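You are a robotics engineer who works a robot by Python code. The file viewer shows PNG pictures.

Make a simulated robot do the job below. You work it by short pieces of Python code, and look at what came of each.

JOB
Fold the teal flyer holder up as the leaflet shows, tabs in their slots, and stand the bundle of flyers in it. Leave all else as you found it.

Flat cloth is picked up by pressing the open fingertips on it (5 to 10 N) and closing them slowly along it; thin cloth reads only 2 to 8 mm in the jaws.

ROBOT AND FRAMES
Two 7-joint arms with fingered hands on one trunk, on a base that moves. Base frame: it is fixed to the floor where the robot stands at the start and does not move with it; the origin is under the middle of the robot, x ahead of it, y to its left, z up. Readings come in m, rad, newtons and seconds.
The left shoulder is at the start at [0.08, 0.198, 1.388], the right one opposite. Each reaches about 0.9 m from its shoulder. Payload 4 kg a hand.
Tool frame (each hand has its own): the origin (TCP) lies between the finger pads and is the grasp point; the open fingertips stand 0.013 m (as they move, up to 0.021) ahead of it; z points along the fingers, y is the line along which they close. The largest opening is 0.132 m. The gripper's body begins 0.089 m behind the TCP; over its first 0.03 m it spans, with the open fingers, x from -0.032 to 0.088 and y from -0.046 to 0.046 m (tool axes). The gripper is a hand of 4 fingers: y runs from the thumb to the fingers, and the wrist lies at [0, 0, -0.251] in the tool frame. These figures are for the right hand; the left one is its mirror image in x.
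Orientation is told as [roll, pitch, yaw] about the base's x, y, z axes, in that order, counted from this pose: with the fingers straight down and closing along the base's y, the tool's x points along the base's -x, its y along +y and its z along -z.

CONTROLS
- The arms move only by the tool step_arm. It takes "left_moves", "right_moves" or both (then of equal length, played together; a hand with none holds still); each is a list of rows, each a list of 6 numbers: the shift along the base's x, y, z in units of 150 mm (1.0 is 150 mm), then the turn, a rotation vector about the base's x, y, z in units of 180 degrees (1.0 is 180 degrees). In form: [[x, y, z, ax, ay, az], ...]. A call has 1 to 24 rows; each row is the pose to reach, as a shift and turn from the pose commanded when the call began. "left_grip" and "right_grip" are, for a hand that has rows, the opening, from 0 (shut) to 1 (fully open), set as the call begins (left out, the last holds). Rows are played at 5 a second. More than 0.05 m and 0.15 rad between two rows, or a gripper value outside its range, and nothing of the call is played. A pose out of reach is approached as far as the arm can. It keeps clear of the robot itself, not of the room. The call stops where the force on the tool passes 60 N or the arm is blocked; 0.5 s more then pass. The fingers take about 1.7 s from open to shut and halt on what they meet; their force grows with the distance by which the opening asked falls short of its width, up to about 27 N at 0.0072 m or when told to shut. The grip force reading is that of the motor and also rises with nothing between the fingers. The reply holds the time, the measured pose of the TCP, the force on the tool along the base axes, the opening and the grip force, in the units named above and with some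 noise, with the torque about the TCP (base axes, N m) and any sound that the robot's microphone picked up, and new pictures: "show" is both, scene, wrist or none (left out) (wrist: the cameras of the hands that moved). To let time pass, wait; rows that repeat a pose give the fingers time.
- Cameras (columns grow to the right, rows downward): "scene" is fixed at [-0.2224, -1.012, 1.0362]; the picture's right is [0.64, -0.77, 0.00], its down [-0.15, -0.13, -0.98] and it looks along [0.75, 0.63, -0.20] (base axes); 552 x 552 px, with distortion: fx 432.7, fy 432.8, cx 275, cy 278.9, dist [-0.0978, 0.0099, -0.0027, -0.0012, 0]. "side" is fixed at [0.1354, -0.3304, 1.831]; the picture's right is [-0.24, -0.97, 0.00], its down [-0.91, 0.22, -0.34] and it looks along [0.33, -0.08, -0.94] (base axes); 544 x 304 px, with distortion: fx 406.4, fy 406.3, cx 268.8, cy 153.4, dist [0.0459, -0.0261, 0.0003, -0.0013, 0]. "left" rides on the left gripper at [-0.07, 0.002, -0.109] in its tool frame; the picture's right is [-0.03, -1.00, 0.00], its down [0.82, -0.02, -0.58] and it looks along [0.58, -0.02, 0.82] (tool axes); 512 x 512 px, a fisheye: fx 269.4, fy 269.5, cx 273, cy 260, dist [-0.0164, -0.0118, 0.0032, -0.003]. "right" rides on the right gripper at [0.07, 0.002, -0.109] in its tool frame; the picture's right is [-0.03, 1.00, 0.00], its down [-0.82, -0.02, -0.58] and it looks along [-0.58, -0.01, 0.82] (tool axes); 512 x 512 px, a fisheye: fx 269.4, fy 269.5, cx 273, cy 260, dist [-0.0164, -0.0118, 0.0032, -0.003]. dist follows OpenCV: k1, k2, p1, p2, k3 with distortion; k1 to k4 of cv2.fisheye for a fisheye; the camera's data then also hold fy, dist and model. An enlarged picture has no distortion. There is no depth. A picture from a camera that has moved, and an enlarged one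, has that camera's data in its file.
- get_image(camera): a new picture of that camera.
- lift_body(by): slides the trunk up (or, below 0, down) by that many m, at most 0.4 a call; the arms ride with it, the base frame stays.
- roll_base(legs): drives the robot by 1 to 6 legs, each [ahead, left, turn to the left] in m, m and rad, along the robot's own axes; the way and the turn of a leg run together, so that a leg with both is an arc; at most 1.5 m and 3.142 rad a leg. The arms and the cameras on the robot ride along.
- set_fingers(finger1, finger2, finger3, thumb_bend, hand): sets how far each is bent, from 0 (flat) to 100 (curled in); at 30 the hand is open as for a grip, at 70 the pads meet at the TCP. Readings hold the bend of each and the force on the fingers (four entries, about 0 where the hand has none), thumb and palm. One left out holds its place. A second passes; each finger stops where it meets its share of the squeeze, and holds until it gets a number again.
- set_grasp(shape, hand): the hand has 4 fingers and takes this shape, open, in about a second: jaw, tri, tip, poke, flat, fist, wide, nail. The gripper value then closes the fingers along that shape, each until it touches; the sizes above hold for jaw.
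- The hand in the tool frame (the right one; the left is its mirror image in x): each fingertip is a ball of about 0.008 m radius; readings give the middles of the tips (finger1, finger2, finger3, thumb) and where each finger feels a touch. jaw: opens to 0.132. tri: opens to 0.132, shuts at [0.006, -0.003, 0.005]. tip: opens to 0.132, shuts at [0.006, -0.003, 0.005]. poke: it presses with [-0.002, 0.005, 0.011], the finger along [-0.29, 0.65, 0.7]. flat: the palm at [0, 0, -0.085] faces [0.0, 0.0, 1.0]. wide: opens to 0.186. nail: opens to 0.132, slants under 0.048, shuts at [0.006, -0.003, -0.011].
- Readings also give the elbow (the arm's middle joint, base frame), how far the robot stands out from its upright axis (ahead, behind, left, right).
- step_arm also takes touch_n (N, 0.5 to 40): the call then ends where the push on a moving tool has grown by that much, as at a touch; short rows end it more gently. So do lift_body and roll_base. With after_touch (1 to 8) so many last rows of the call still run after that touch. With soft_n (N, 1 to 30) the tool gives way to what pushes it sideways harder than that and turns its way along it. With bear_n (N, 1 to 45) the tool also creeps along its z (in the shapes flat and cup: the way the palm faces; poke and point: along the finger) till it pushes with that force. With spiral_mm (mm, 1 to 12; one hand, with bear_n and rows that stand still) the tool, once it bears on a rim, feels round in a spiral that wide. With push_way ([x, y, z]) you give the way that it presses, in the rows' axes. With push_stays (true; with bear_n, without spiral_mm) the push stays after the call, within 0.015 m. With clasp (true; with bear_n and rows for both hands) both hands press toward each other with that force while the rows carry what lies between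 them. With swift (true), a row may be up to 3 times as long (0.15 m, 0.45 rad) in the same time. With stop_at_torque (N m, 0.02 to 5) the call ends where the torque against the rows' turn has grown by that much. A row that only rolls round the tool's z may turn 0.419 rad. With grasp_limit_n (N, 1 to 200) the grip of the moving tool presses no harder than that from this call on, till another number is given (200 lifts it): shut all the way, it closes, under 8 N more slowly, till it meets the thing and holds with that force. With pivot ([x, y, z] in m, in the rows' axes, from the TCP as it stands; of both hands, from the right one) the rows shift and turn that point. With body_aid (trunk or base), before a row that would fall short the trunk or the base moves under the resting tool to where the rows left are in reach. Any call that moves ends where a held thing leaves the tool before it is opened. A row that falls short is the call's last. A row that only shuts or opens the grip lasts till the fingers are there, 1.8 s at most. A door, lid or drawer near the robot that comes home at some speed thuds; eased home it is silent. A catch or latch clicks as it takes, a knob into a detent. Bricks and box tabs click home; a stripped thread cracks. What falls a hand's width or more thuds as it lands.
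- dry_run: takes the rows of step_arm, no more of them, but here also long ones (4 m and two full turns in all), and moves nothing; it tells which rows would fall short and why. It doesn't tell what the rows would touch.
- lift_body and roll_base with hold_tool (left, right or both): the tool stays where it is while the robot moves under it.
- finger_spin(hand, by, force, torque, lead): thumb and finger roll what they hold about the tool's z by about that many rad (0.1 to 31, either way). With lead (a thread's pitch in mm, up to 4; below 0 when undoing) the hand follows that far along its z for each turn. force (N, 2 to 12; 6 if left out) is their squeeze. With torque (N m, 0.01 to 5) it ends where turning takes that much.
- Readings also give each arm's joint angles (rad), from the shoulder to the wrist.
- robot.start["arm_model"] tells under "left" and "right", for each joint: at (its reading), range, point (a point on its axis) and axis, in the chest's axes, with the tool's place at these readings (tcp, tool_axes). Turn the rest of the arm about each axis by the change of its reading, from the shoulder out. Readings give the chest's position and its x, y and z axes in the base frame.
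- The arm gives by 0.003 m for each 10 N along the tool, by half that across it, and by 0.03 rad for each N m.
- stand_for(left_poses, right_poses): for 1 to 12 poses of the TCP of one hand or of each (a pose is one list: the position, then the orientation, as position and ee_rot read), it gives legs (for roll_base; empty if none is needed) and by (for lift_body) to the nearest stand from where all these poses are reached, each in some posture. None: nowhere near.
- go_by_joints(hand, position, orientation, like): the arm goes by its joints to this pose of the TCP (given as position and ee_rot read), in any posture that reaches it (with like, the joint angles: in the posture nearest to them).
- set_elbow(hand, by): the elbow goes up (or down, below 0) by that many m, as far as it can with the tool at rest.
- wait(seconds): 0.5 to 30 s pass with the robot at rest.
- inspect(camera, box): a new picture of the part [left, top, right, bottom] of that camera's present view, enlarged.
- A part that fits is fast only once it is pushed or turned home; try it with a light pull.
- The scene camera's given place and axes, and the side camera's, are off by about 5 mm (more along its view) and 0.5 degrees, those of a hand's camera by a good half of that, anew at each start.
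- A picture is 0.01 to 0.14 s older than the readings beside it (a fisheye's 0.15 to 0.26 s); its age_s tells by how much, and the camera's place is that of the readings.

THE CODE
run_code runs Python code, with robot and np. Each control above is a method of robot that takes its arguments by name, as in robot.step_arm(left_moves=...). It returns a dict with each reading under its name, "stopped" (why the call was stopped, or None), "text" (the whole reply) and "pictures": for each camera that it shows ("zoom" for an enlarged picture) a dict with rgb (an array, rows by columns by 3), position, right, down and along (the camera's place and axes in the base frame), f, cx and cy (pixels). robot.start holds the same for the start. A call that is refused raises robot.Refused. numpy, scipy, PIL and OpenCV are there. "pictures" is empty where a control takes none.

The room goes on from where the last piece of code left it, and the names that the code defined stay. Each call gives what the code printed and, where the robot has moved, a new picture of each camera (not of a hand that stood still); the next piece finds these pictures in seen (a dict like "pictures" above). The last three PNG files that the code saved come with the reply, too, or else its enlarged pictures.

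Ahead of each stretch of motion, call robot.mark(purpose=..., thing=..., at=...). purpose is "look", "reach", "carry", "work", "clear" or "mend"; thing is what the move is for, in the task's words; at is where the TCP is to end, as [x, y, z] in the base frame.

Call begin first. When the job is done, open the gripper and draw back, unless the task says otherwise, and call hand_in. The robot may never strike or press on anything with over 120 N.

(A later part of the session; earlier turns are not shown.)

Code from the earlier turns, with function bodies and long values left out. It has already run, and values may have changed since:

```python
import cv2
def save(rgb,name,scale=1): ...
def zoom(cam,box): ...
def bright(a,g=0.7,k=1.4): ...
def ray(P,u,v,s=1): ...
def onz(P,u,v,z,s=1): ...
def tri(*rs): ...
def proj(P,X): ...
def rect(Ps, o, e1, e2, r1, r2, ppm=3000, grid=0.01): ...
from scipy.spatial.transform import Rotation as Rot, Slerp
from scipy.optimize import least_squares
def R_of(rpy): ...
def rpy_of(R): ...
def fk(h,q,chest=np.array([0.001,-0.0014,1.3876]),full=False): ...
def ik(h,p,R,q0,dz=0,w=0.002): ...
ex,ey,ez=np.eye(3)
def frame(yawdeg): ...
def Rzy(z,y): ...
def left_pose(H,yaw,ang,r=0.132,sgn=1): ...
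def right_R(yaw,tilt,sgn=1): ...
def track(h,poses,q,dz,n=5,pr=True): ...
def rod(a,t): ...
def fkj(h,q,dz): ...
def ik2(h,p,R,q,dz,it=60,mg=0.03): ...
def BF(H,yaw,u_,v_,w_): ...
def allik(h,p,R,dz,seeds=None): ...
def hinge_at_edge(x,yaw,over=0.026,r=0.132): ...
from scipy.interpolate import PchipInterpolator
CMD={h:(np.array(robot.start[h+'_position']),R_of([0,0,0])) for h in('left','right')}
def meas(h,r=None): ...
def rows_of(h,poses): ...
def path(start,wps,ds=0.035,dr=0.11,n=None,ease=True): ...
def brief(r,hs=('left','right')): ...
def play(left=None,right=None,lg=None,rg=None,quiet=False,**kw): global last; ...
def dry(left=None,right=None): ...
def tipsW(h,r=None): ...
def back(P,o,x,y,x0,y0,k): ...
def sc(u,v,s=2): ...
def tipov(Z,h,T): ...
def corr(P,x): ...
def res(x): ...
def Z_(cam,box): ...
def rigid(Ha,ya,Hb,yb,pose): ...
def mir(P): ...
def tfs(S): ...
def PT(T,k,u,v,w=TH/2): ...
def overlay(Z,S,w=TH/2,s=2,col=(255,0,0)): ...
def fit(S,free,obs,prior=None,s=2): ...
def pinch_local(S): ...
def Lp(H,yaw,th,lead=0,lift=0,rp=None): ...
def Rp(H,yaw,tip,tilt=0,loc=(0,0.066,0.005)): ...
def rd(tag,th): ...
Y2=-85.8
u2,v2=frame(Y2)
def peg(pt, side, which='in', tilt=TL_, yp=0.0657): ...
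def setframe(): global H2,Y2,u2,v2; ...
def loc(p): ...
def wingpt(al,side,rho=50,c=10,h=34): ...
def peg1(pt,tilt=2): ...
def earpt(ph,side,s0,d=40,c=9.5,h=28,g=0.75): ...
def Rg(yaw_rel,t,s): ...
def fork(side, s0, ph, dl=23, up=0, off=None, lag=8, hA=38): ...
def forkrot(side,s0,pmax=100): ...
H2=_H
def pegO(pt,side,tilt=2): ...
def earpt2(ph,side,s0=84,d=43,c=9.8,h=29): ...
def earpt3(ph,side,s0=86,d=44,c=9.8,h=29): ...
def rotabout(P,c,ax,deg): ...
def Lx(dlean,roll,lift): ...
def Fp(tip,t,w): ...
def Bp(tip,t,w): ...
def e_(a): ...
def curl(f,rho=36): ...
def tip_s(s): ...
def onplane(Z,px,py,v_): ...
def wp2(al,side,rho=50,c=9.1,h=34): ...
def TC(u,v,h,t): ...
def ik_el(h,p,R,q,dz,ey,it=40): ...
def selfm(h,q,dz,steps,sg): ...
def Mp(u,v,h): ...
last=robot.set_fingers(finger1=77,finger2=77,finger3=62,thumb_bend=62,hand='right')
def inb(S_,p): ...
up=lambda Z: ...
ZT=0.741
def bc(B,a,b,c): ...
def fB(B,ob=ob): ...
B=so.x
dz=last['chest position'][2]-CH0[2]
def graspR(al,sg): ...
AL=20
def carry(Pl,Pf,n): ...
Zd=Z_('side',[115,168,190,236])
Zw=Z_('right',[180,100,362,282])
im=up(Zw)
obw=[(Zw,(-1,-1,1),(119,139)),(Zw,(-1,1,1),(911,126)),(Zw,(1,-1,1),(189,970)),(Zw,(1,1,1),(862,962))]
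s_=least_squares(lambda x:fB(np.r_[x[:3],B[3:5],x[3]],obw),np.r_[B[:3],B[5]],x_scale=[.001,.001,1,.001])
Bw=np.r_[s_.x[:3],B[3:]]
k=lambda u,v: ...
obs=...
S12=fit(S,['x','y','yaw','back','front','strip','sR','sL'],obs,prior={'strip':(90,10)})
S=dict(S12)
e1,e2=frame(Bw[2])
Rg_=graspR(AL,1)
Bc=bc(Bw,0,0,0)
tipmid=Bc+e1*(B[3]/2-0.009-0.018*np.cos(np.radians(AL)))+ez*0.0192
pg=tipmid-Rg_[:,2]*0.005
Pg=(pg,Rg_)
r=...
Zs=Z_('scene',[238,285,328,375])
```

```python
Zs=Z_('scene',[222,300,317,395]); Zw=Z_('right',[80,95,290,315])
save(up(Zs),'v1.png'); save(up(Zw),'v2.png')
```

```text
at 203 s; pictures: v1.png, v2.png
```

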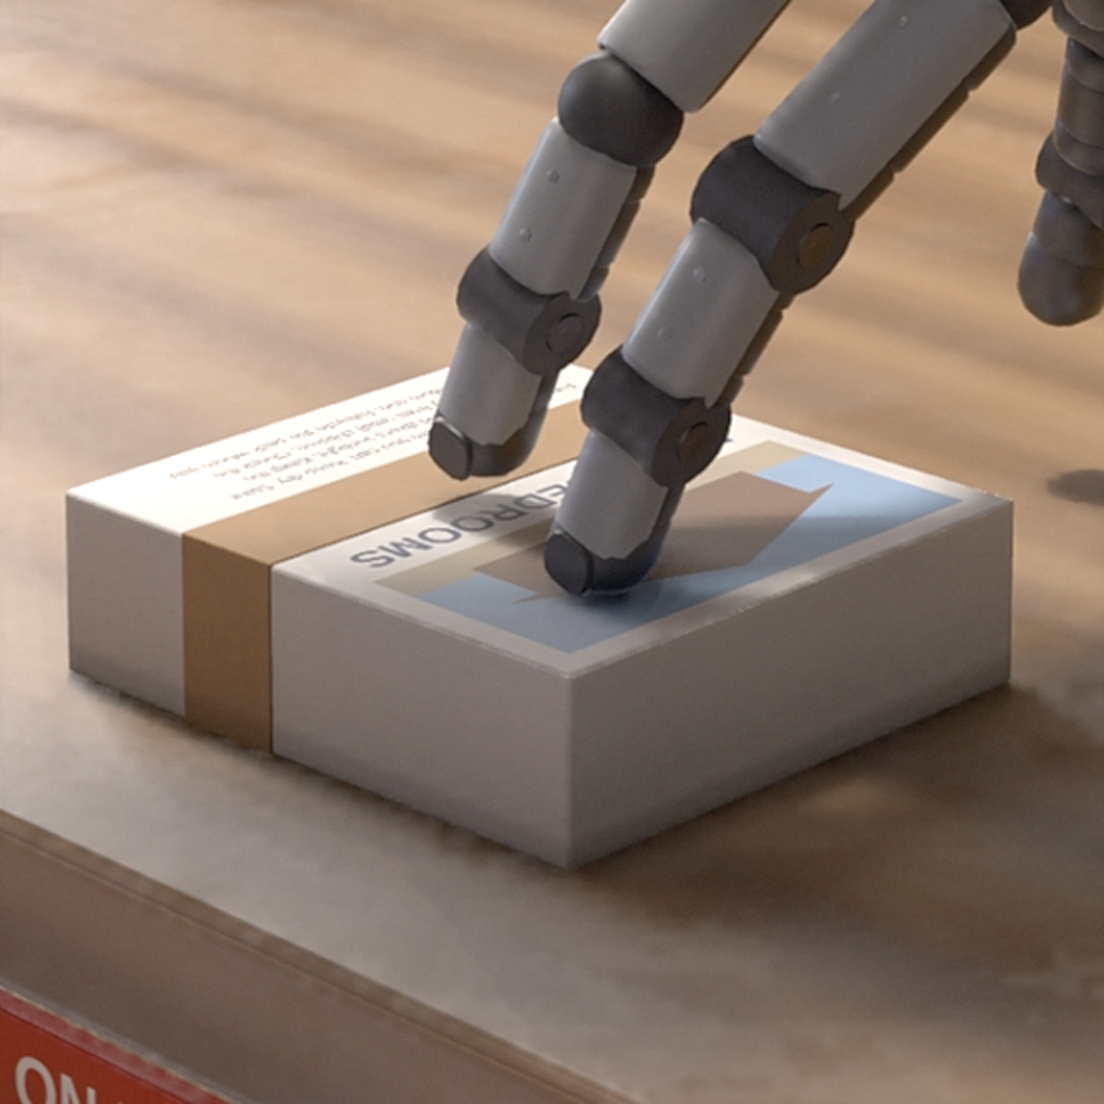

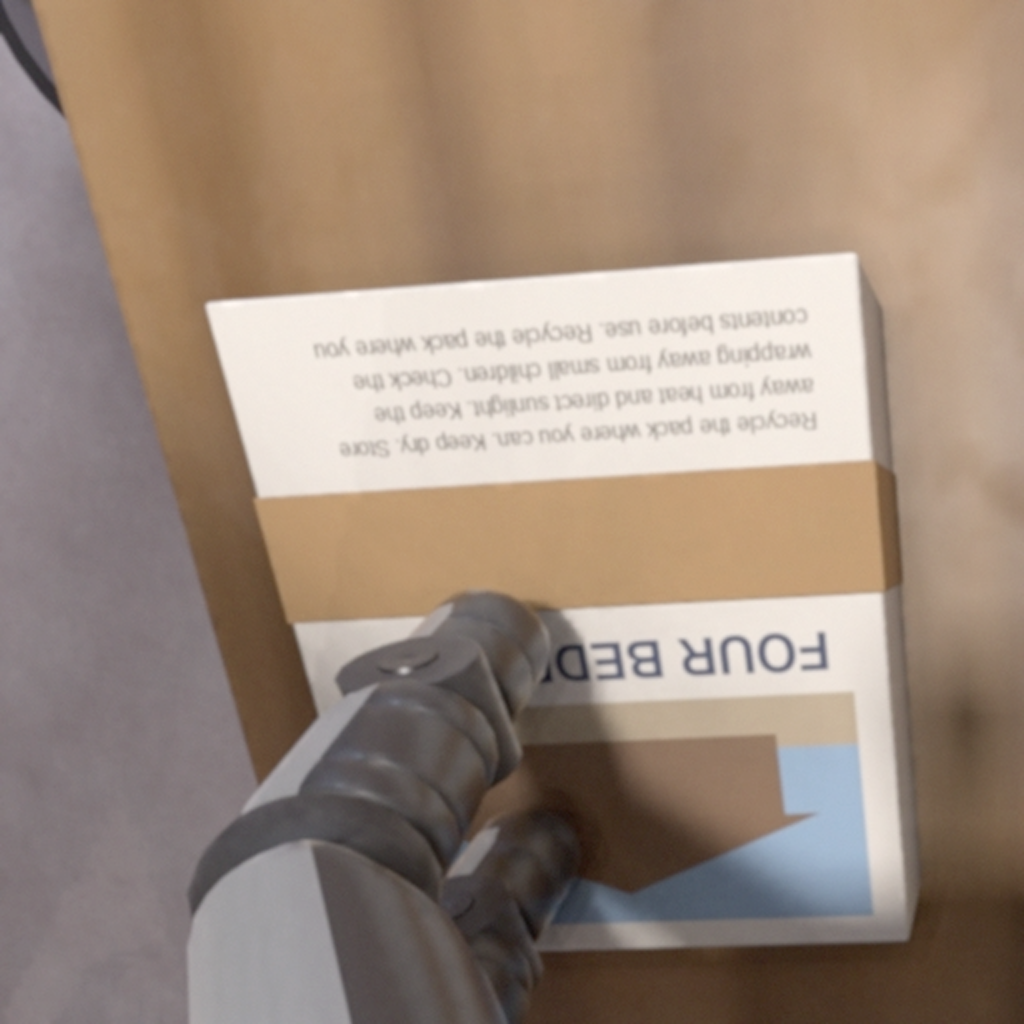

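```python
o2=[(Zs,(-1,-1,1),(66,495)),(Zs,(1,1,1),(1014,500)),(Zs,(1,-1,1),(571,675)),(Zs,(-1,-1,0),(70,671)),(Zs,(1,-1,0),(570,868)),(Zs,(1,1,0),(1009,682))]
s_=least_squares(lambda x:fB(np.r_[x,B[3:]],o2),B[:3],x_scale=[.001,.001,1]); print(np.round(s_.x,4),np.round(s_.fun,1))
o3=[(Zw,(-1,-1,1),(205,302)),(Zw,(-1,1,1),(857,252)),(Zw,(1,1,1),(908,941))]
s2=least_squares(lambda x:fB(np.r_[x,B[3:5],0.032],o3),B[:3],x_scale=[.001,.001,1]); print(np.round(s2.x,4),np.round(s2.fun,1))
Bw=np.r_[s2.x,B[3:]]
Pg_old=Pg
def gpose(Bw):
    global e1,e2,Bc
    e1,e2=frame(Bw[2]); R=graspR(AL,1); Bc=bc(Bw,0,0,0)
    return Bc+e1*(B[3]/2-0.009-0.018*np.cos(np.radians(AL)))+ez*0.0192-R[:,2]*0.005,R
Pg=gpose(Bw); print(Pg[0])
CMD['right']=Pg_old
Pu=(Pg_old[0]+ez*0.036,Pg_old[1]); Ppre=(Pg[0]+ez*0.040,Pg[1])
pr=path(Pg_old,[Pu,Ppre],ds=0.02); print([np.round(p[0],3).tolist() for p in pr])
Pl=(Pg[0]+ez*0.13+np.array([0.04,0.03,0]),Pg[1])
Rb0=np.c_[e1,e2,ez]; Rb1=np.c_[ez,np.cross(u2,ez),u2]; Rf=Rb1@Rb0.T@Pg[1]
pf=BF(H2,Y2,38,0,1.1)+Rb1@Rb0.T@(Pg[0]-(Bc-e1*B[3]/2+ez*B[5]/2))
dry(right=pr+[Pg,Pl]+carry(Pl,(pf+ez*0.07,Rf),12)+[(pf,Rf)])
q=np.array(last['right_joint angles'])
for p,R in [Ppre,Pg,Pl]:
    q,e,m=ik2('right',p,R,q,dz); print(np.round(p,3),np.round(q,2),round(e,3))
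```

```text
[  0.3305  -0.5323 -93.0251] [-0.  -0.9 -0.1 -0.2  0.  -0.2 -0.1  0.2  0.1  0.9  0.1  0. ]
[  0.3251  -0.5319 -93.4284] [-2.4 -0.6  0.8 -1.2  1.4  2.9]
[ 0.3233 -0.5623  0.7649]
[[0.38, -0.551, 0.781], [0.38, -0.551, 0.798], [0.377, -0.552, 0.802], [0.362, -0.555, 0.804], [0.342, -0.559, 0.805], [0.323, -0.562, 0.805]]
right hand would fall short: row 20, 21 (row 20: joint 4, 7 at its end (1 is at the shoulder); short by 0.005 m and 0.89 rad; another posture of the arm reaches the last pose; with body_aid the robot looks for a place from which the rows are in reach)
right fingertips at the last pose, as now bent (base frame): [[0.377, -0.11, 0.81], [0.377, -0.098, 0.844], [0.525, -0.095, 0.847], [0.514, -0.102, 0.81]]
[ 0.323 -0.562  0.805] [ 1.08  0.26  0.71  0.62  1.11 -2.42 -0.07] 0.0
[ 0.323 -0.562  0.765] [ 1.08  0.35  0.47  0.7   1.02 -2.29 -0.17] 0.0
[ 0.363 -0.532  0.895] [ 0.99  0.15  1.1   0.49  1.4  -2.72  0.31] 0.0
at 203 s; pictures: scene, side
```

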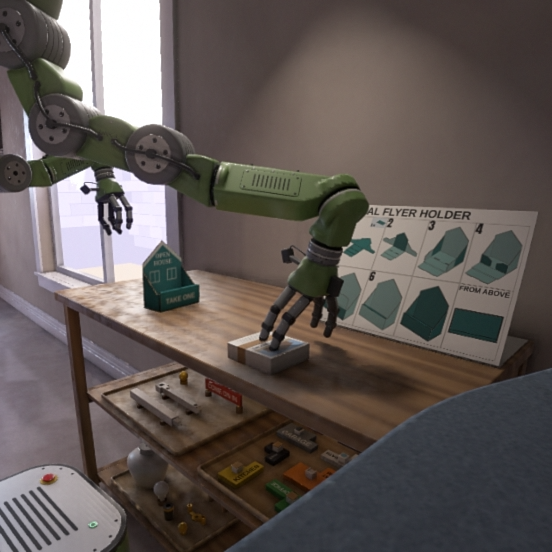

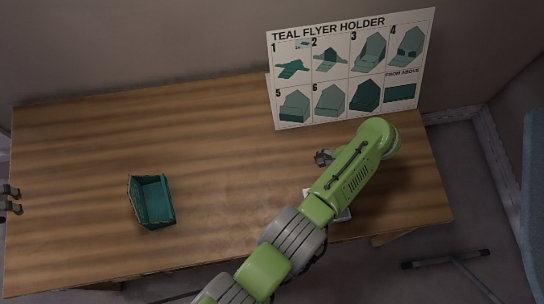

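```python
Bw[:2]=(0.3262,-0.532); Pg=gpose(Bw); Ppre=(Pg[0]+ez*0.040,Pg[1])
Pu=(Pg_old[0]+ez*0.038,Pg_old[1])
pr=path(Pg_old,[Pu,Ppre],ds=0.02)
robot.mark(purpose='mend',thing='bundle of flyers',at=[float(x) for x in Ppre[0]])
r=play(right=pr,rg=1.0)
Zw=Z_('right',[175,95,370,290]); save(up(Zw),'v2.png')
```

```text
t 205.2 stopped: None
  right [ 0.3272 -0.562   0.8043] rot [ 0.002  0.342 -1.629] F [1.1, 0.0, -0.7] T [0.0, -0.01, -0.01] w 0.1319 ff [0.0, 0.1, 0.1, 0.0, 0.1, 0.1] q [ 1.08  0.22  0.87  0.44  1.04 -2.31 -0.15]
  > right joints allow a turn about the tool's z of: [3.316, -3.142]
  > stops so far: 2
at 205 s; pictures: scene, right, side, v2.png
```

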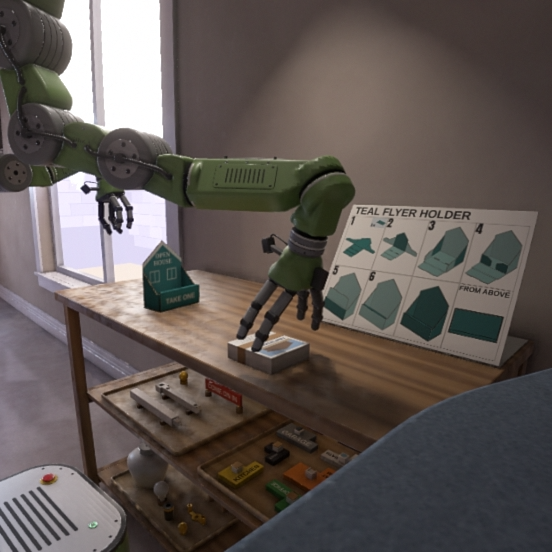

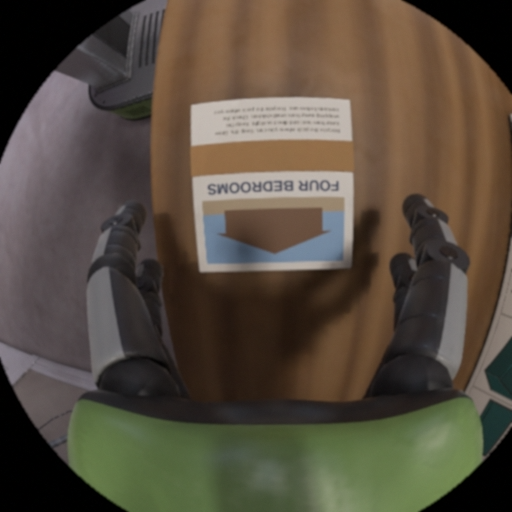

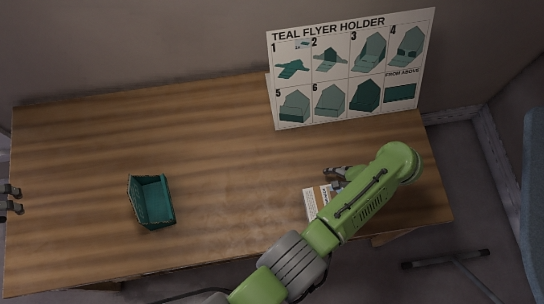

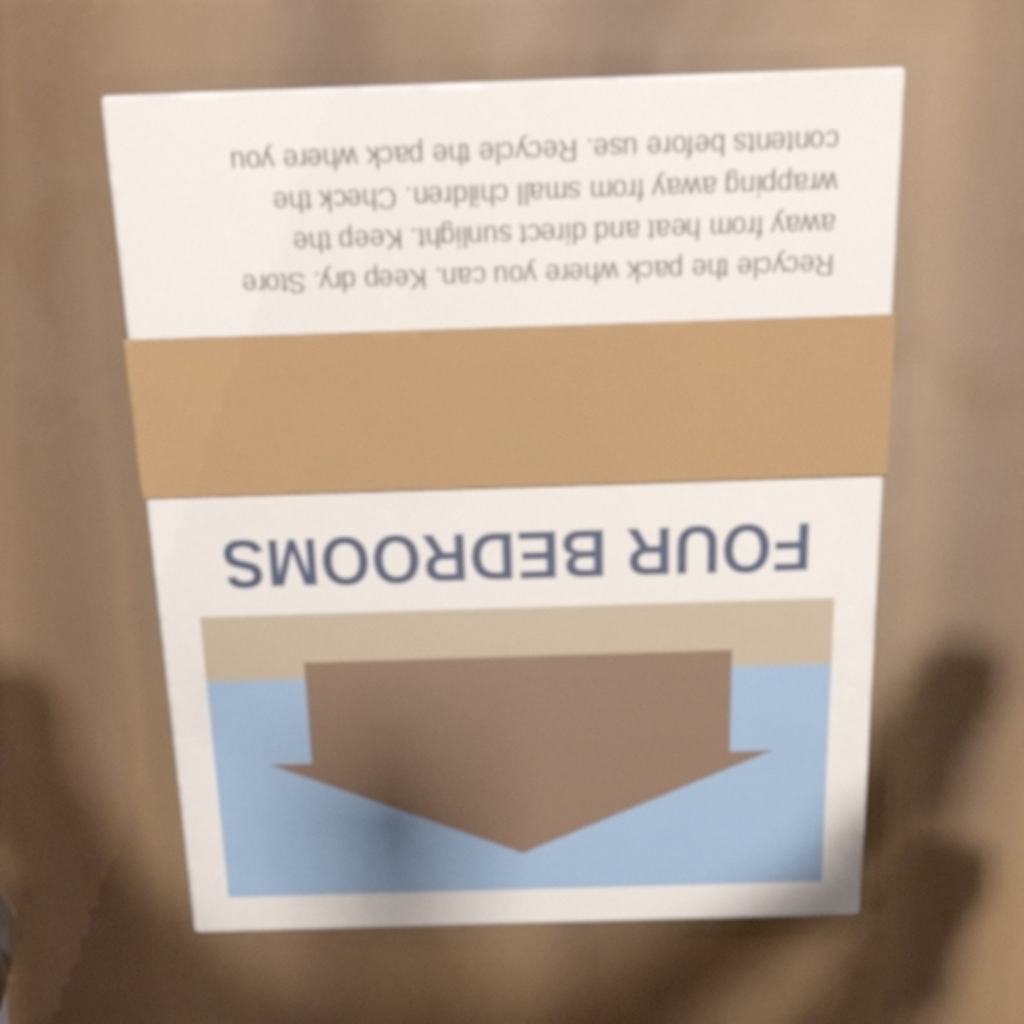

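```python
obw=[(Zw,(-1,-1,1),(102,96)),(Zw,(-1,1,1),(906,66)),(Zw,(1,-1,1),(194,933)),(Zw,(1,1,1),(860,914))]
s_=least_squares(lambda x:fB(np.r_[x[:3],B[3:5],x[3]],obw),np.r_[Bw[:3],B[5]],x_scale=[.001,.001,1,.001]); print(np.round(s_.x,4),np.round(s_.fun,1))
Bw=np.r_[s_.x[:3],B[3:]]; Pg=gpose(Bw); CMD['right']=meas('right')
Rb0=np.c_[e1,e2,ez]; Rb1=np.c_[ez,np.cross(u2,ez),u2]; Rf=Rb1@Rb0.T@Pg[1]
pf=BF(H2,Y2,38,0,1.1)+Rb1@Rb0.T@(Pg[0]-(Bc-e1*B[3]/2+ez*B[5]/2))
Cb=np.array([Pg[1].T@(bc(Bw,a,b,c)-Pg[0]) for a in (-1,1) for b in (-1,1) for c in (0,1)])   # bundle corners in the tool frame
def carry2(Pg,Pf,n,zmid=0.88,xb=0.0,pe=1.0,re=1.0,y1=0.04):
    Rm=Pf[1]@rod(np.array([0,0,1.]),np.pi); sl=Slerp([0,1],Rot.from_matrix([Pg[1],Rm]))
    W=np.array([Pg[0],Pg[0]+[0.004,0.002,0.045],Pg[0]+[0.04+xb*.5,0.08,0.10],[0.42+xb,-0.32,zmid],[0.445+xb*.3,-0.19,Pf[0][2]],Pf[0]])
    f=PchipInterpolator([0,0.12,0.32,0.6,0.84,1],W); out=[]
    for s in np.linspace(0,1,n+1)[1:]:
        w=np.clip((s-0.10)/0.86,0,1); w=0.7*w+0.3*(3*w*w-2*w**3)
        out.append((f(s),sl(w**pe).as_matrix()@rod(np.array([0,0,1.]),-np.pi*w**re)))
    return out
for kw in [dict(),dict(pe=2),dict(pe=0.6),dict(xb=0.05),dict(xb=0.05,pe=2),dict(xb=0.05,pe=0.6),dict(xb=-0.03)]:
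    c=carry2(Pg,(pf+ez*0.062,Rf),20,**kw)
    print(kw,round(min((p+Cb@R.T)[:,2].min() for p,R in c[2:])-ZT,3),robot.dry_run(right_moves=rows_of('right',[Pg]+c+[(pf,Rf)]))['text'].split('\n')[0])
```

```text
[  0.3272  -0.5313 -93.148    0.0286] [-0.1 -0.   0.  -0.   0.2 -0.1 -0.1  0.1]
{} 0.046 right hand would fall short: row 20, 21, 22 (row 20: joint 4, 7 at its end (1 is at the shoulder); short by 0.004 m and 0.995 rad; another posture of the arm reaches the last pose; with body_aid the robot looks for a place from which the rows are in reach)
{'pe': 2} 0.047 right hand would fall short: row 20, 21, 22 (row 20: joint 4, 7 at its end (1 is at the shoulder); short by 0.004 m and 0.995 rad; another posture of the arm reaches the last pose; with body_aid the robot looks for a place from which the rows are in reach)
{'pe': 0.6} 0.046 right hand would fall short: row 20, 21, 22 (row 20: joint 4, 7 at its end (1 is at the shoulder); short by 0.004 m and 0.995 rad; another posture of the arm reaches the last pose; with body_aid the robot looks for a place from which the rows are in reach)
{'xb': 0.05} 0.046 right hand would fall short: row 20, 21, 22 (row 20: joint 4, 7 at its end (1 is at the shoulder); short by 0.004 m and 0.977 rad; another posture of the arm reaches the last pose; with body_aid the robot looks for a place from which the rows are in reach)
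{'xb': 0.05, 'pe': 2} 0.047 right hand would fall short: row 20, 21, 22 (row 20: joint 4, 7 at its end (1 is at the shoulder); short by 0.004 m and 0.977 rad; another posture of the arm reaches the last pose; with body_aid the robot looks for a place from which the rows are in reach)
{'xb': 0.05, 'pe': 0.6} 0.046 right hand would fall short: row 20, 21, 22 (row 20: joint 4, 7 at its end (1 is at the shoulder); short by 0.004 m and 0.977 rad; another posture of the arm reaches the last pose; with body_aid the robot looks for a place from which the rows are in reach)
{'xb': -0.03} 0.046 right hand would fall short: row 20, 21, 22 (row 20: joint 4, 7 at its end (1 is at the shoulder); short by 0.004 m and 0.995 rad; another posture of the arm reaches the last pose; with body_aid the robot looks for a place from which the rows are in reach)
at 205 s; pictures: scene, side
```

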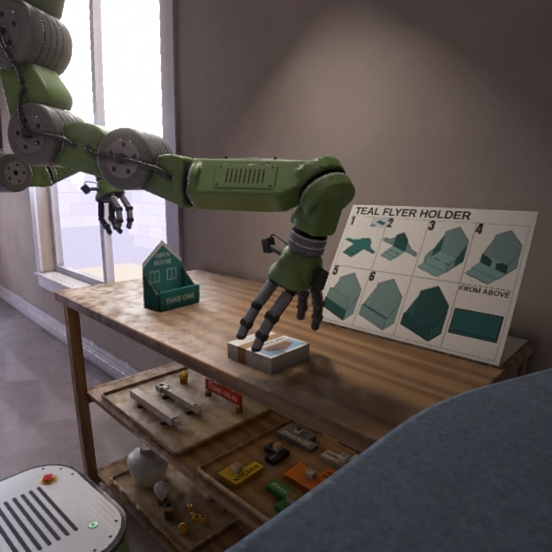

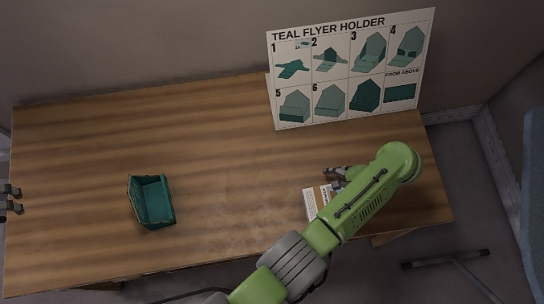

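```python
def rows_of(h,poses):
    p0,Ra=CMD[h]; out=[]; prev=np.zeros(3)
    for p,R in poses:
        w=Rot.from_matrix(R@Ra.T).as_rotvec(); a=np.linalg.norm(w)
        if a>2.0:
            w2=w*(1-2*np.pi/a)
            if np.linalg.norm(w2-prev)<np.linalg.norm(w-prev): w=w2
        prev=w; out.append([float(x) for x in np.r_[(p-p0)/0.15,w/np.pi]])
    return out
c=carry2(Pg,(pf+ez*0.062,Rf),20,xb=0.02)
print(np.round(rows_of('right',c[-4:] if False else c)[-4:],2))
print(robot.dry_run(right_moves=rows_of('right',[Pg]+c+[(pf,Rf)]))['text'])
q=np.array(last['right_joint angles'])
for p,R in [Pg]+c+[(pf,Rf)]:
    q,e,m=ik2('right',p,R,q,dz); print(np.round(p,3),np.round(q,2),round(e,3))
```

```text
[[ 0.83  2.52  0.57  0.05 -0.62  0.69]
 [ 0.82  2.69  0.57  0.03 -0.67  0.71]
 [ 0.8   2.86  0.57  0.   -0.71  0.72]
 [ 0.78  3.03  0.57 -0.   -0.72  0.73]]
every row is in reach
right fingertips at the last pose, as now bent (base frame): [[0.369, -0.111, 0.811], [0.368, -0.099, 0.845], [0.516, -0.09, 0.845], [0.516, -0.103, 0.81]]
[ 0.326 -0.562  0.765] [ 1.08  0.36  0.47  0.7   1.02 -2.29 -0.17] 0.0
[ 0.326 -0.561  0.785] [ 1.08  0.31  0.58  0.67  1.07 -2.36 -0.11] 0.0
[ 0.328 -0.56   0.803] [ 1.07  0.27  0.69  0.62  1.11 -2.41 -0.07] 0.0
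[ 0.333 -0.556  0.82 ] [ 1.07  0.28  0.76  0.54  1.17 -2.47 -0.15] 0.0
[ 0.343 -0.54   0.837] [ 1.05  0.26  0.83  0.51  1.29 -2.58 -0.19] 0.0
[ 0.357 -0.517  0.852] [ 1.01  0.23  0.91  0.47  1.42 -2.68 -0.22] 0.0
[ 0.371 -0.491  0.862] [ 0.97  0.2   0.98  0.43  1.54 -2.76 -0.28] 0.0
[ 0.383 -0.467  0.867] [ 0.93  0.18  1.03  0.38  1.61 -2.79 -0.41] 0.0
[ 0.396 -0.44   0.871] [ 0.89  0.16  1.08  0.33  1.68 -2.8  -0.55] 0.0
[ 0.41  -0.41   0.874] [ 0.85  0.14  1.1   0.31  1.75 -2.81 -0.7 ] 0.0
[ 0.423 -0.38   0.876] [ 0.8   0.11  1.11  0.31  1.82 -2.82 -0.84] 0.0
[ 0.434 -0.349  0.878] [ 0.75  0.09  1.12  0.32  1.9  -2.83 -0.99] 0.0
[ 0.44 -0.32  0.88] [ 0.71  0.05  1.13  0.33  1.97 -2.83 -1.15] 0.0
[ 0.444 -0.292  0.883] [ 0.67  0.01  1.14  0.34  2.03 -2.83 -1.32] 0.0
[ 0.447 -0.265  0.886] [ 0.64 -0.03  1.14  0.38  2.1  -2.83 -1.47] 0.0
[ 0.449 -0.238  0.888] [ 0.6  -0.06  1.11  0.45  2.17 -2.83 -1.61] 0.0
[ 0.451 -0.211  0.89 ] [ 0.55 -0.09  1.06  0.53  2.22 -2.81 -1.76] 0.0
[ 0.451 -0.185  0.89 ] [ 0.51 -0.11  1.    0.62  2.25 -2.77 -1.92] 0.0
[ 0.45  -0.158  0.89 ] [ 0.47 -0.13  0.92  0.73  2.27 -2.72 -2.07] 0.0
[ 0.447 -0.132  0.89 ] [ 0.42 -0.13  0.81  0.86  2.28 -2.66 -2.2 ] 0.0
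[ 0.444 -0.107  0.89 ] [ 0.37 -0.15  0.72  1.    2.24 -2.58 -2.24] 0.0
[ 0.444 -0.107  0.828] [ 0.37  0.01  0.43  1.    2.09 -2.46 -2.48] 0.0
at 205 s; pictures: scene, side
```

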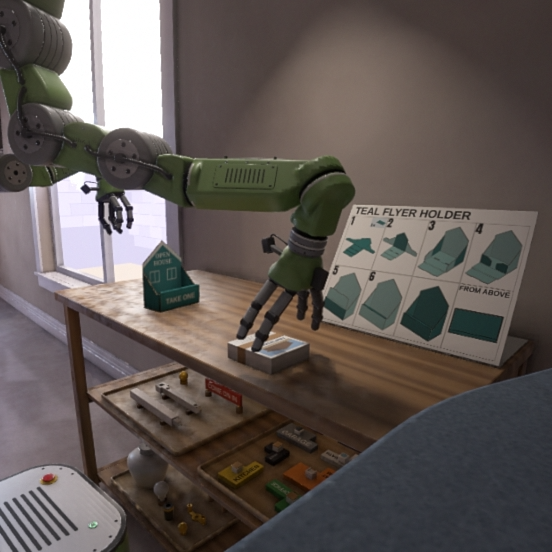

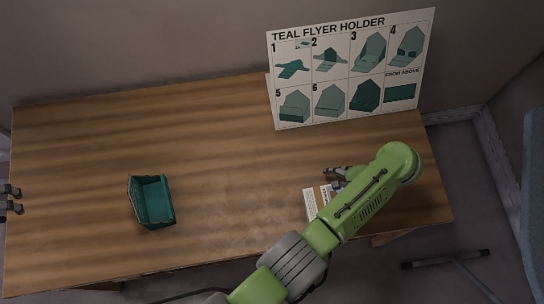

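```python
robot.mark(purpose='reach',thing='bundle of flyers',at=[float(x) for x in Pg[0]])
r=play(right=path(CMD['right'],[Pg],n=4),touch_n=4)
tp=lambda: np.round([( (p-Bc)@e1,(p-Bc)@e2,(p-Bc)[2]) for p in tipsW('right')],4)
print(tp())
if not r['stopped'] and abs(r['right_contact_force'][2])<4:
    r=play(right=[Pg],rg=0.0,grasp_limit_n=16)
    print(tp(),last['right_fingertips'])
Zs=Z_('scene',[222,290,317,385])
```

```text
t 207.9 stopped: None
  right [ 0.3248 -0.5602  0.7675] rot [-0.001  0.343 -1.62 ] F [0.2, -0.8, 0.4] T [0.01, -0.01, 0.02] w 0.1319 ff [0.0, 0.0, 0.1, 0.1, 0.0, 0.0] q [ 1.08  0.28  0.71  0.48  0.96 -2.2  -0.25]
  > right joints allow a turn about the tool's z of: [3.316, -2.967]
  > stops so far: 2
[[ 0.0098  0.0733  0.0279]
 [ 0.044   0.073   0.0154]
 [ 0.0444 -0.0744  0.0144]
 [ 0.0092 -0.0744  0.0276]]
t 210.4 stopped: None
  right [ 0.3246 -0.5601  0.7673] rot [ 0.     0.346 -1.622] F [-0.1, 0.3, 0.7] T [0.04, 0.06, -0.04] w 0.095 ff [13.7, 12.4, 13.4, 0.0, 12.9, 0.0] q [ 1.08  0.28  0.71  0.48  0.96 -2.2  -0.25]
  > right_touch: [[0.0191, 0.0509, 0.0051], [-0.0177, 0.0502, 0.0062], [-0.0196, -0.0496, 0.0043], [0.018, -0.0492, 0.0056]]
  > right joints allow a turn about the tool's z of: [3.316, -2.967]
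  > stops so far: 2
[[ 0.0098  0.0545  0.0278]
 [ 0.0438  0.0544  0.0149]
 [ 0.0446 -0.0561  0.0152]
 [ 0.0102 -0.0554  0.0266]] [[0.0182, 0.0556, 0.005], [-0.0181, 0.0553, 0.0056], [-0.0184, -0.0552, 0.0052], [0.0179, -0.0543, 0.0061]]
at 210 s; pictures: scene, right, side, 419_zoom.png
```

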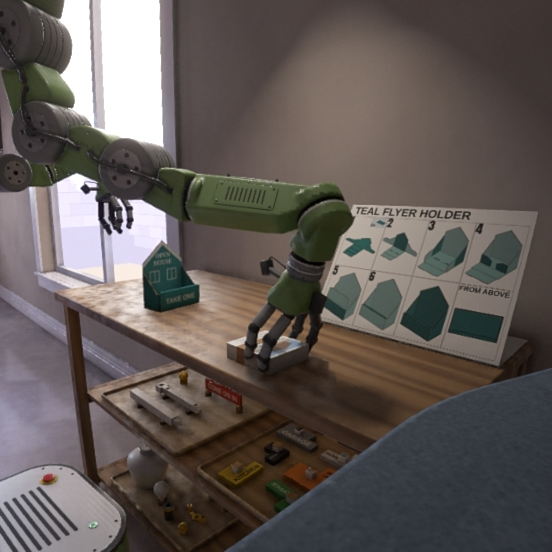

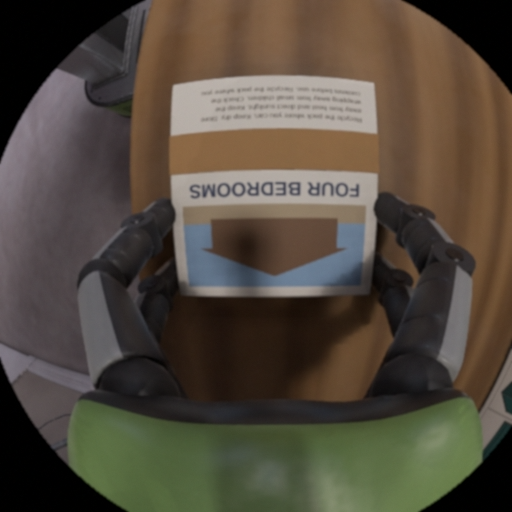

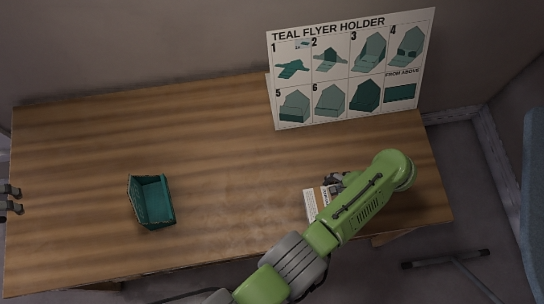

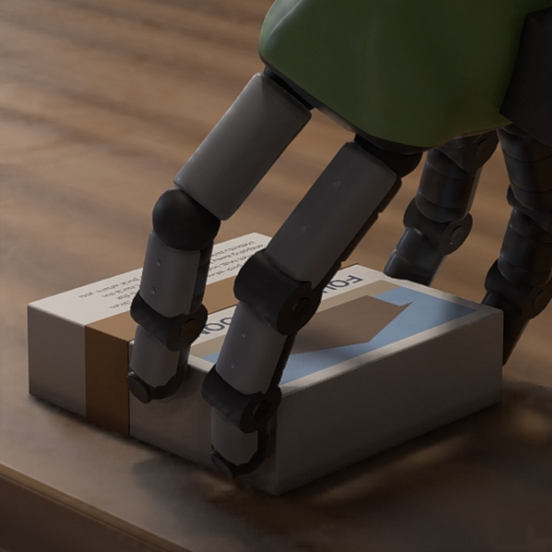

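```python
Pm=meas('right'); CMD['right']=Pm
Bg=Bw.copy(); Bg[:2]+= (e2*(-0.0006))[:2]
g=np.linspace(-1,1,7); Cb=np.array([Pm[1].T@(bc(Bg,a,b,c)-Pm[0]) for a in g for b in g for c in (0,.5,1)])
Rf=Rb1@Rb0.T@Pm[1]; pf=BF(H2,Y2,38,0,1.1)+Rb1@Rb0.T@(Pm[0]-(bc(Bg,-1,0,0.5)))
Pf=(pf+ez*0.064,Rf)
def carry3(Pg,Pf,n):
    Rm=Pf[1]@rod(np.array([0,0,1.]),np.pi); sl=Slerp([0,1],Rot.from_matrix([Pg[1],Rm]))
    W=np.array([Pg[0],Pg[0]+[0.003,0.002,0.04],Pg[0]+[0.045,0.07,0.095],[0.435,-0.33,0.88],[0.449,-0.19,Pf[0][2]+0.002],Pf[0]])
    f=PchipInterpolator([0,0.10,0.30,0.58,0.85,1],W); out=[]
    for s in np.linspace(0,1,n+1)[1:]:
        w=np.clip((s-0.08)/0.86,0,1); w=0.8*w+0.2*(3*w*w-2*w**3)
        out.append((f(s),sl(w).as_matrix()@rod(np.array([0,0,1.]),-np.pi*w)))
    return out
c=carry3(Pm,Pf,30); prev=Pm
for i,(p,R) in enumerate(c):
    X=np.array([loc(x) for x in p+Cb@R.T]); near=X[X[:,0]<78]
    print(i,np.round(p,3),round(np.linalg.norm(p-prev[0]),3),round(Rot.from_matrix(R@prev[1].T).magnitude(),3),'low',round(X[:,2].min()),('over holder: h',round(near[:,2].min()),'u',round(near[:,0].min())) if len(near) else ''); prev=(p,R)
print(robot.dry_run(right_moves=rows_of('right',c[1::2]+[(pf,Rf)]))['text'])
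```

```text
0 [ 0.325 -0.56   0.782] 0.014 0.0 low 13 
1 [ 0.326 -0.559  0.795] 0.014 0.0 low 27 
2 [ 0.328 -0.558  0.807] 0.012 0.063 low 37 
3 [ 0.331 -0.554  0.819] 0.012 0.11 low 46 
4 [ 0.337 -0.546  0.83 ] 0.015 0.115 low 55 
5 [ 0.344 -0.534  0.84 ] 0.018 0.12 low 63 
6 [ 0.353 -0.52   0.85 ] 0.019 0.124 low 69 
7 [ 0.362 -0.505  0.857] 0.019 0.128 low 74 
8 [ 0.37  -0.49   0.862] 0.017 0.131 low 76 
9 [ 0.378 -0.475  0.866] 0.018 0.134 low 77 
10 [ 0.386 -0.457  0.868] 0.02 0.137 low 78 
11 [ 0.396 -0.439  0.871] 0.021 0.139 low 78 
12 [ 0.405 -0.418  0.873] 0.022 0.14 low 74 
13 [ 0.414 -0.398  0.874] 0.023 0.142 low 69 
14 [ 0.422 -0.377  0.876] 0.022 0.142 low 64 
15 [ 0.429 -0.357  0.878] 0.021 0.142 low 59 
16 [ 0.434 -0.337  0.879] 0.02 0.142 low 55 
17 [ 0.437 -0.319  0.881] 0.018 0.141 low 51 
18 [ 0.439 -0.302  0.883] 0.018 0.14 low 49 
19 [ 0.442 -0.284  0.885] 0.018 0.138 low 47 
20 [ 0.444 -0.267  0.887] 0.017 0.136 low 46 
21 [ 0.446 -0.25   0.889] 0.017 0.133 low 47 
22 [ 0.447 -0.233  0.891] 0.017 0.13 low 48 
23 [ 0.448 -0.216  0.892] 0.017 0.127 low 51 
24 [ 0.449 -0.199  0.893] 0.017 0.123 low 54 
25 [ 0.449 -0.181  0.893] 0.018 0.118 low 57 
26 [ 0.448 -0.163  0.893] 0.018 0.113 low 61 ('over holder: h', 72, 'u', 74)
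27 [ 0.448 -0.145  0.892] 0.018 0.108 low 66 ('over holder: h', 66, 'u', 59)
28 [ 0.446 -0.127  0.892] 0.018 0.021 low 66 ('over holder: h', 66, 'u', 41)
29 [ 0.444 -0.109  0.891] 0.018 0.0 low 65 ('over holder: h', 65, 'u', 23)
every row is in reach
right fingertips at the last pose, as now bent (base frame): [[0.388, -0.114, 0.807], [0.388, -0.101, 0.84], [0.498, -0.096, 0.841], [0.498, -0.108, 0.807]]
at 210 s; pictures: scene, side
```

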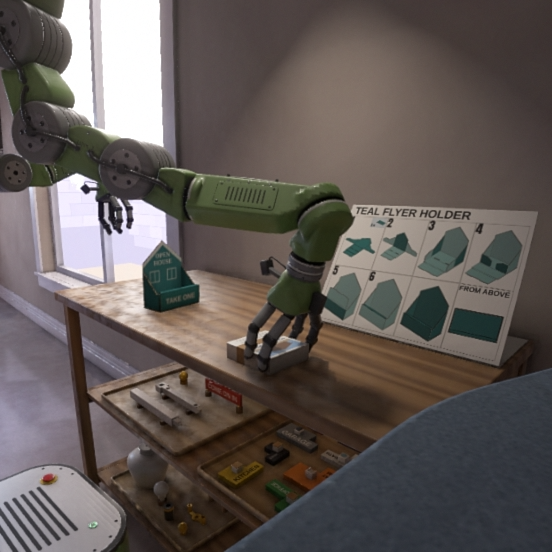

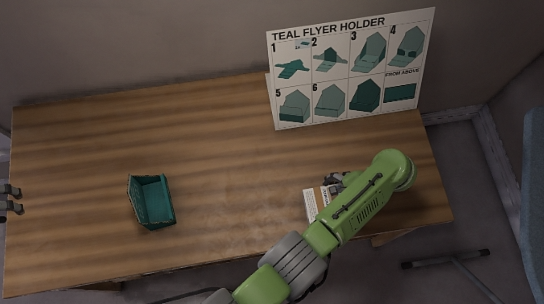

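```python
robot.mark(purpose='carry',thing='bundle of flyers',at=[float(x) for x in pf])
r=play(right=c[:2])
ff=r['right_finger forces']
if not r['stopped'] and min(ff[0],ff[1],ff[2],ff[4])>8:
    r=play(right=c[2:26])
Zs=Z_('scene',[130,205,240,315]); save(overlay(Zs,S),'v1.png')
```

```text
t 211.2 stopped: None
  right [ 0.3251 -0.5604  0.7939] rot [-0.001  0.348 -1.623] F [-1.1, 0.0, -2.5] T [-0.04, 0.0, 0.02] w 0.0946 ff [13.9, 12.4, 13.4, 0.0, 13.0, 0.0] q [ 1.08  0.24  0.83  0.46  1.02 -2.3  -0.17]
  > right_touch: [[0.0175, 0.0515, 0.0054], [-0.0178, 0.0497, 0.006], [-0.0191, -0.0497, 0.0056], [0.0175, -0.0494, 0.0061]]
  > right joints allow a turn about the tool's z of: [3.316, -3.142]
  > stops so far: 2
t 216.5 stopped: None
  right [ 0.4477 -0.1807  0.892 ] rot [ 0.474 -1.103  1.092] F [-0.2, 0.5, -2.7] T [-0.03, -0.02, 0.0] w 0.0947 ff [14.2, 12.5, 14.7, 0.0, 12.5, 0.0] q [ 0.52 -0.13  1.06  0.53  2.22 -2.74 -2.09]
  > right_touch: [[0.0182, 0.0503, 0.0041], [-0.0185, 0.0501, 0.006], [-0.0189, -0.0501, 0.0047], [0.019, -0.0496, 0.0057]]
  > right joints allow a turn about the tool's z of: [5.411, -1.047]
  > stops so far: 2
at 216 s; pictures: scene, right, side, v1.png
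```

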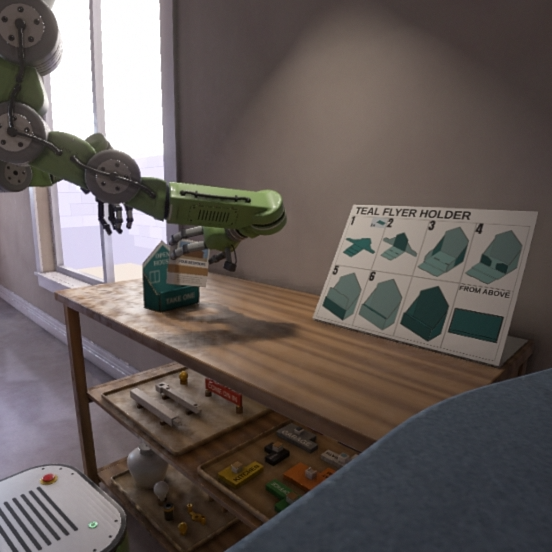

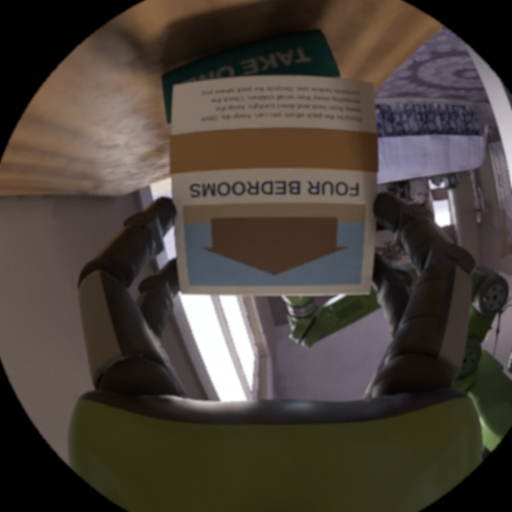

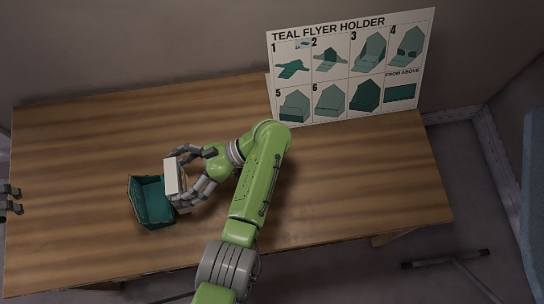

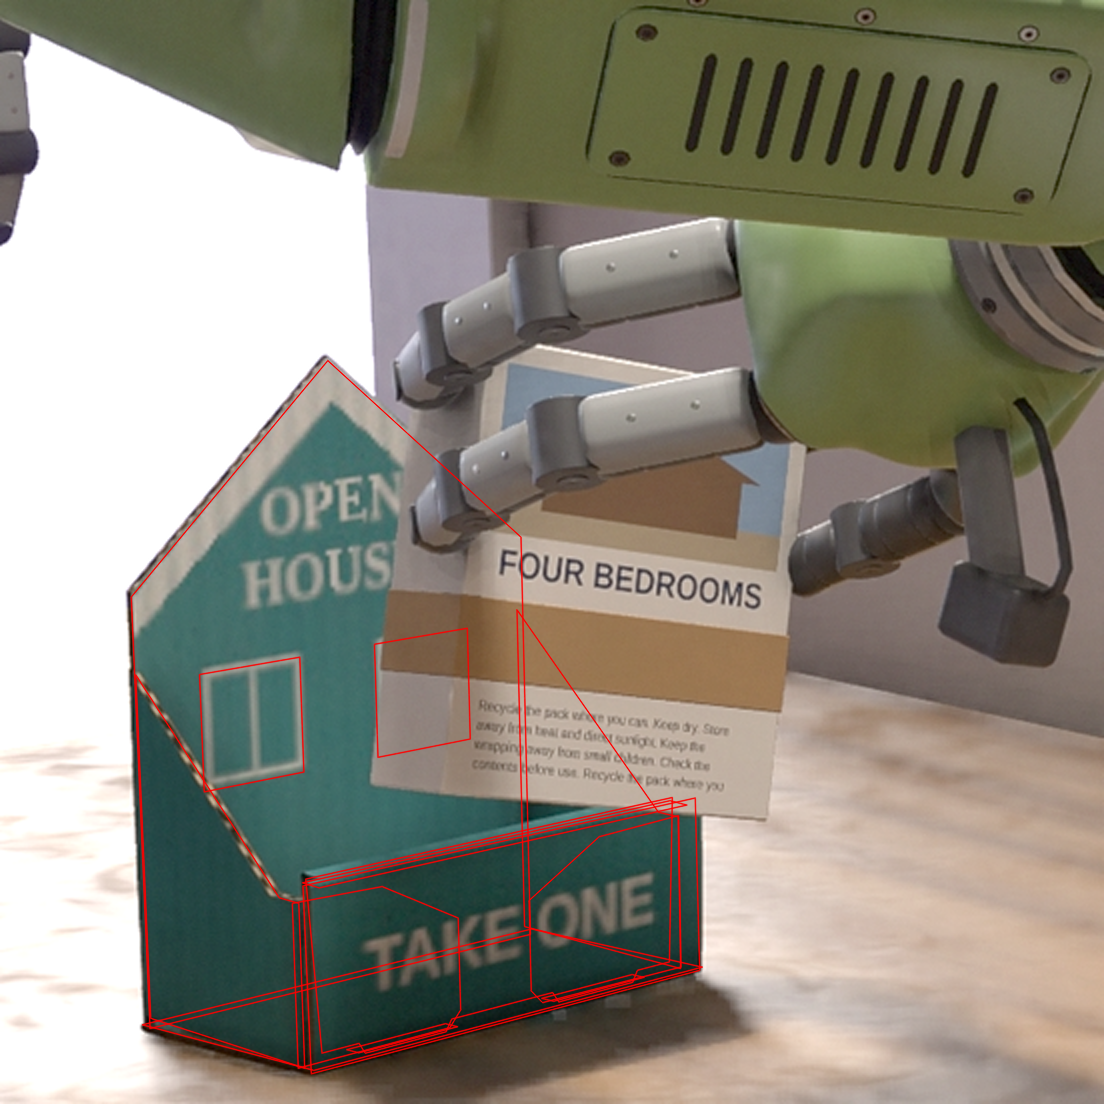

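```python
Cc={k_:Pm[1].T@(bc(Bg,*k_)-Pm[0]) for k_ in [(a,b,c_) for a in (-1,1) for b in (-1,1) for c_ in (0,1)]}
def drawB(im,Z,P,s=2):
    for a in Cc:
        for b in Cc:
            if a<b and sum(x!=y for x,y in zip(a,b))==1:
                X=np.array([P[0]+P[1]@Cc[a],P[0]+P[1]@Cc[b]]); q_=(proj(Z,X)+.5)*s-.5
                cv2.line(im,tuple(int(round(x)) for x in q_[0]),tuple(int(round(x)) for x in q_[1]),(0,0,255),1,cv2.LINE_AA)
    return im
Zd=Z_('side',[115,145,225,236])
save(drawB(up(Zs),Zs,meas('right')),'v1.png'); save(drawB(overlay(Zd,S,s=3),Zd,meas('right'),3),'v2.png')
```

```text
at 216 s; pictures: v1.png, v2.png
```

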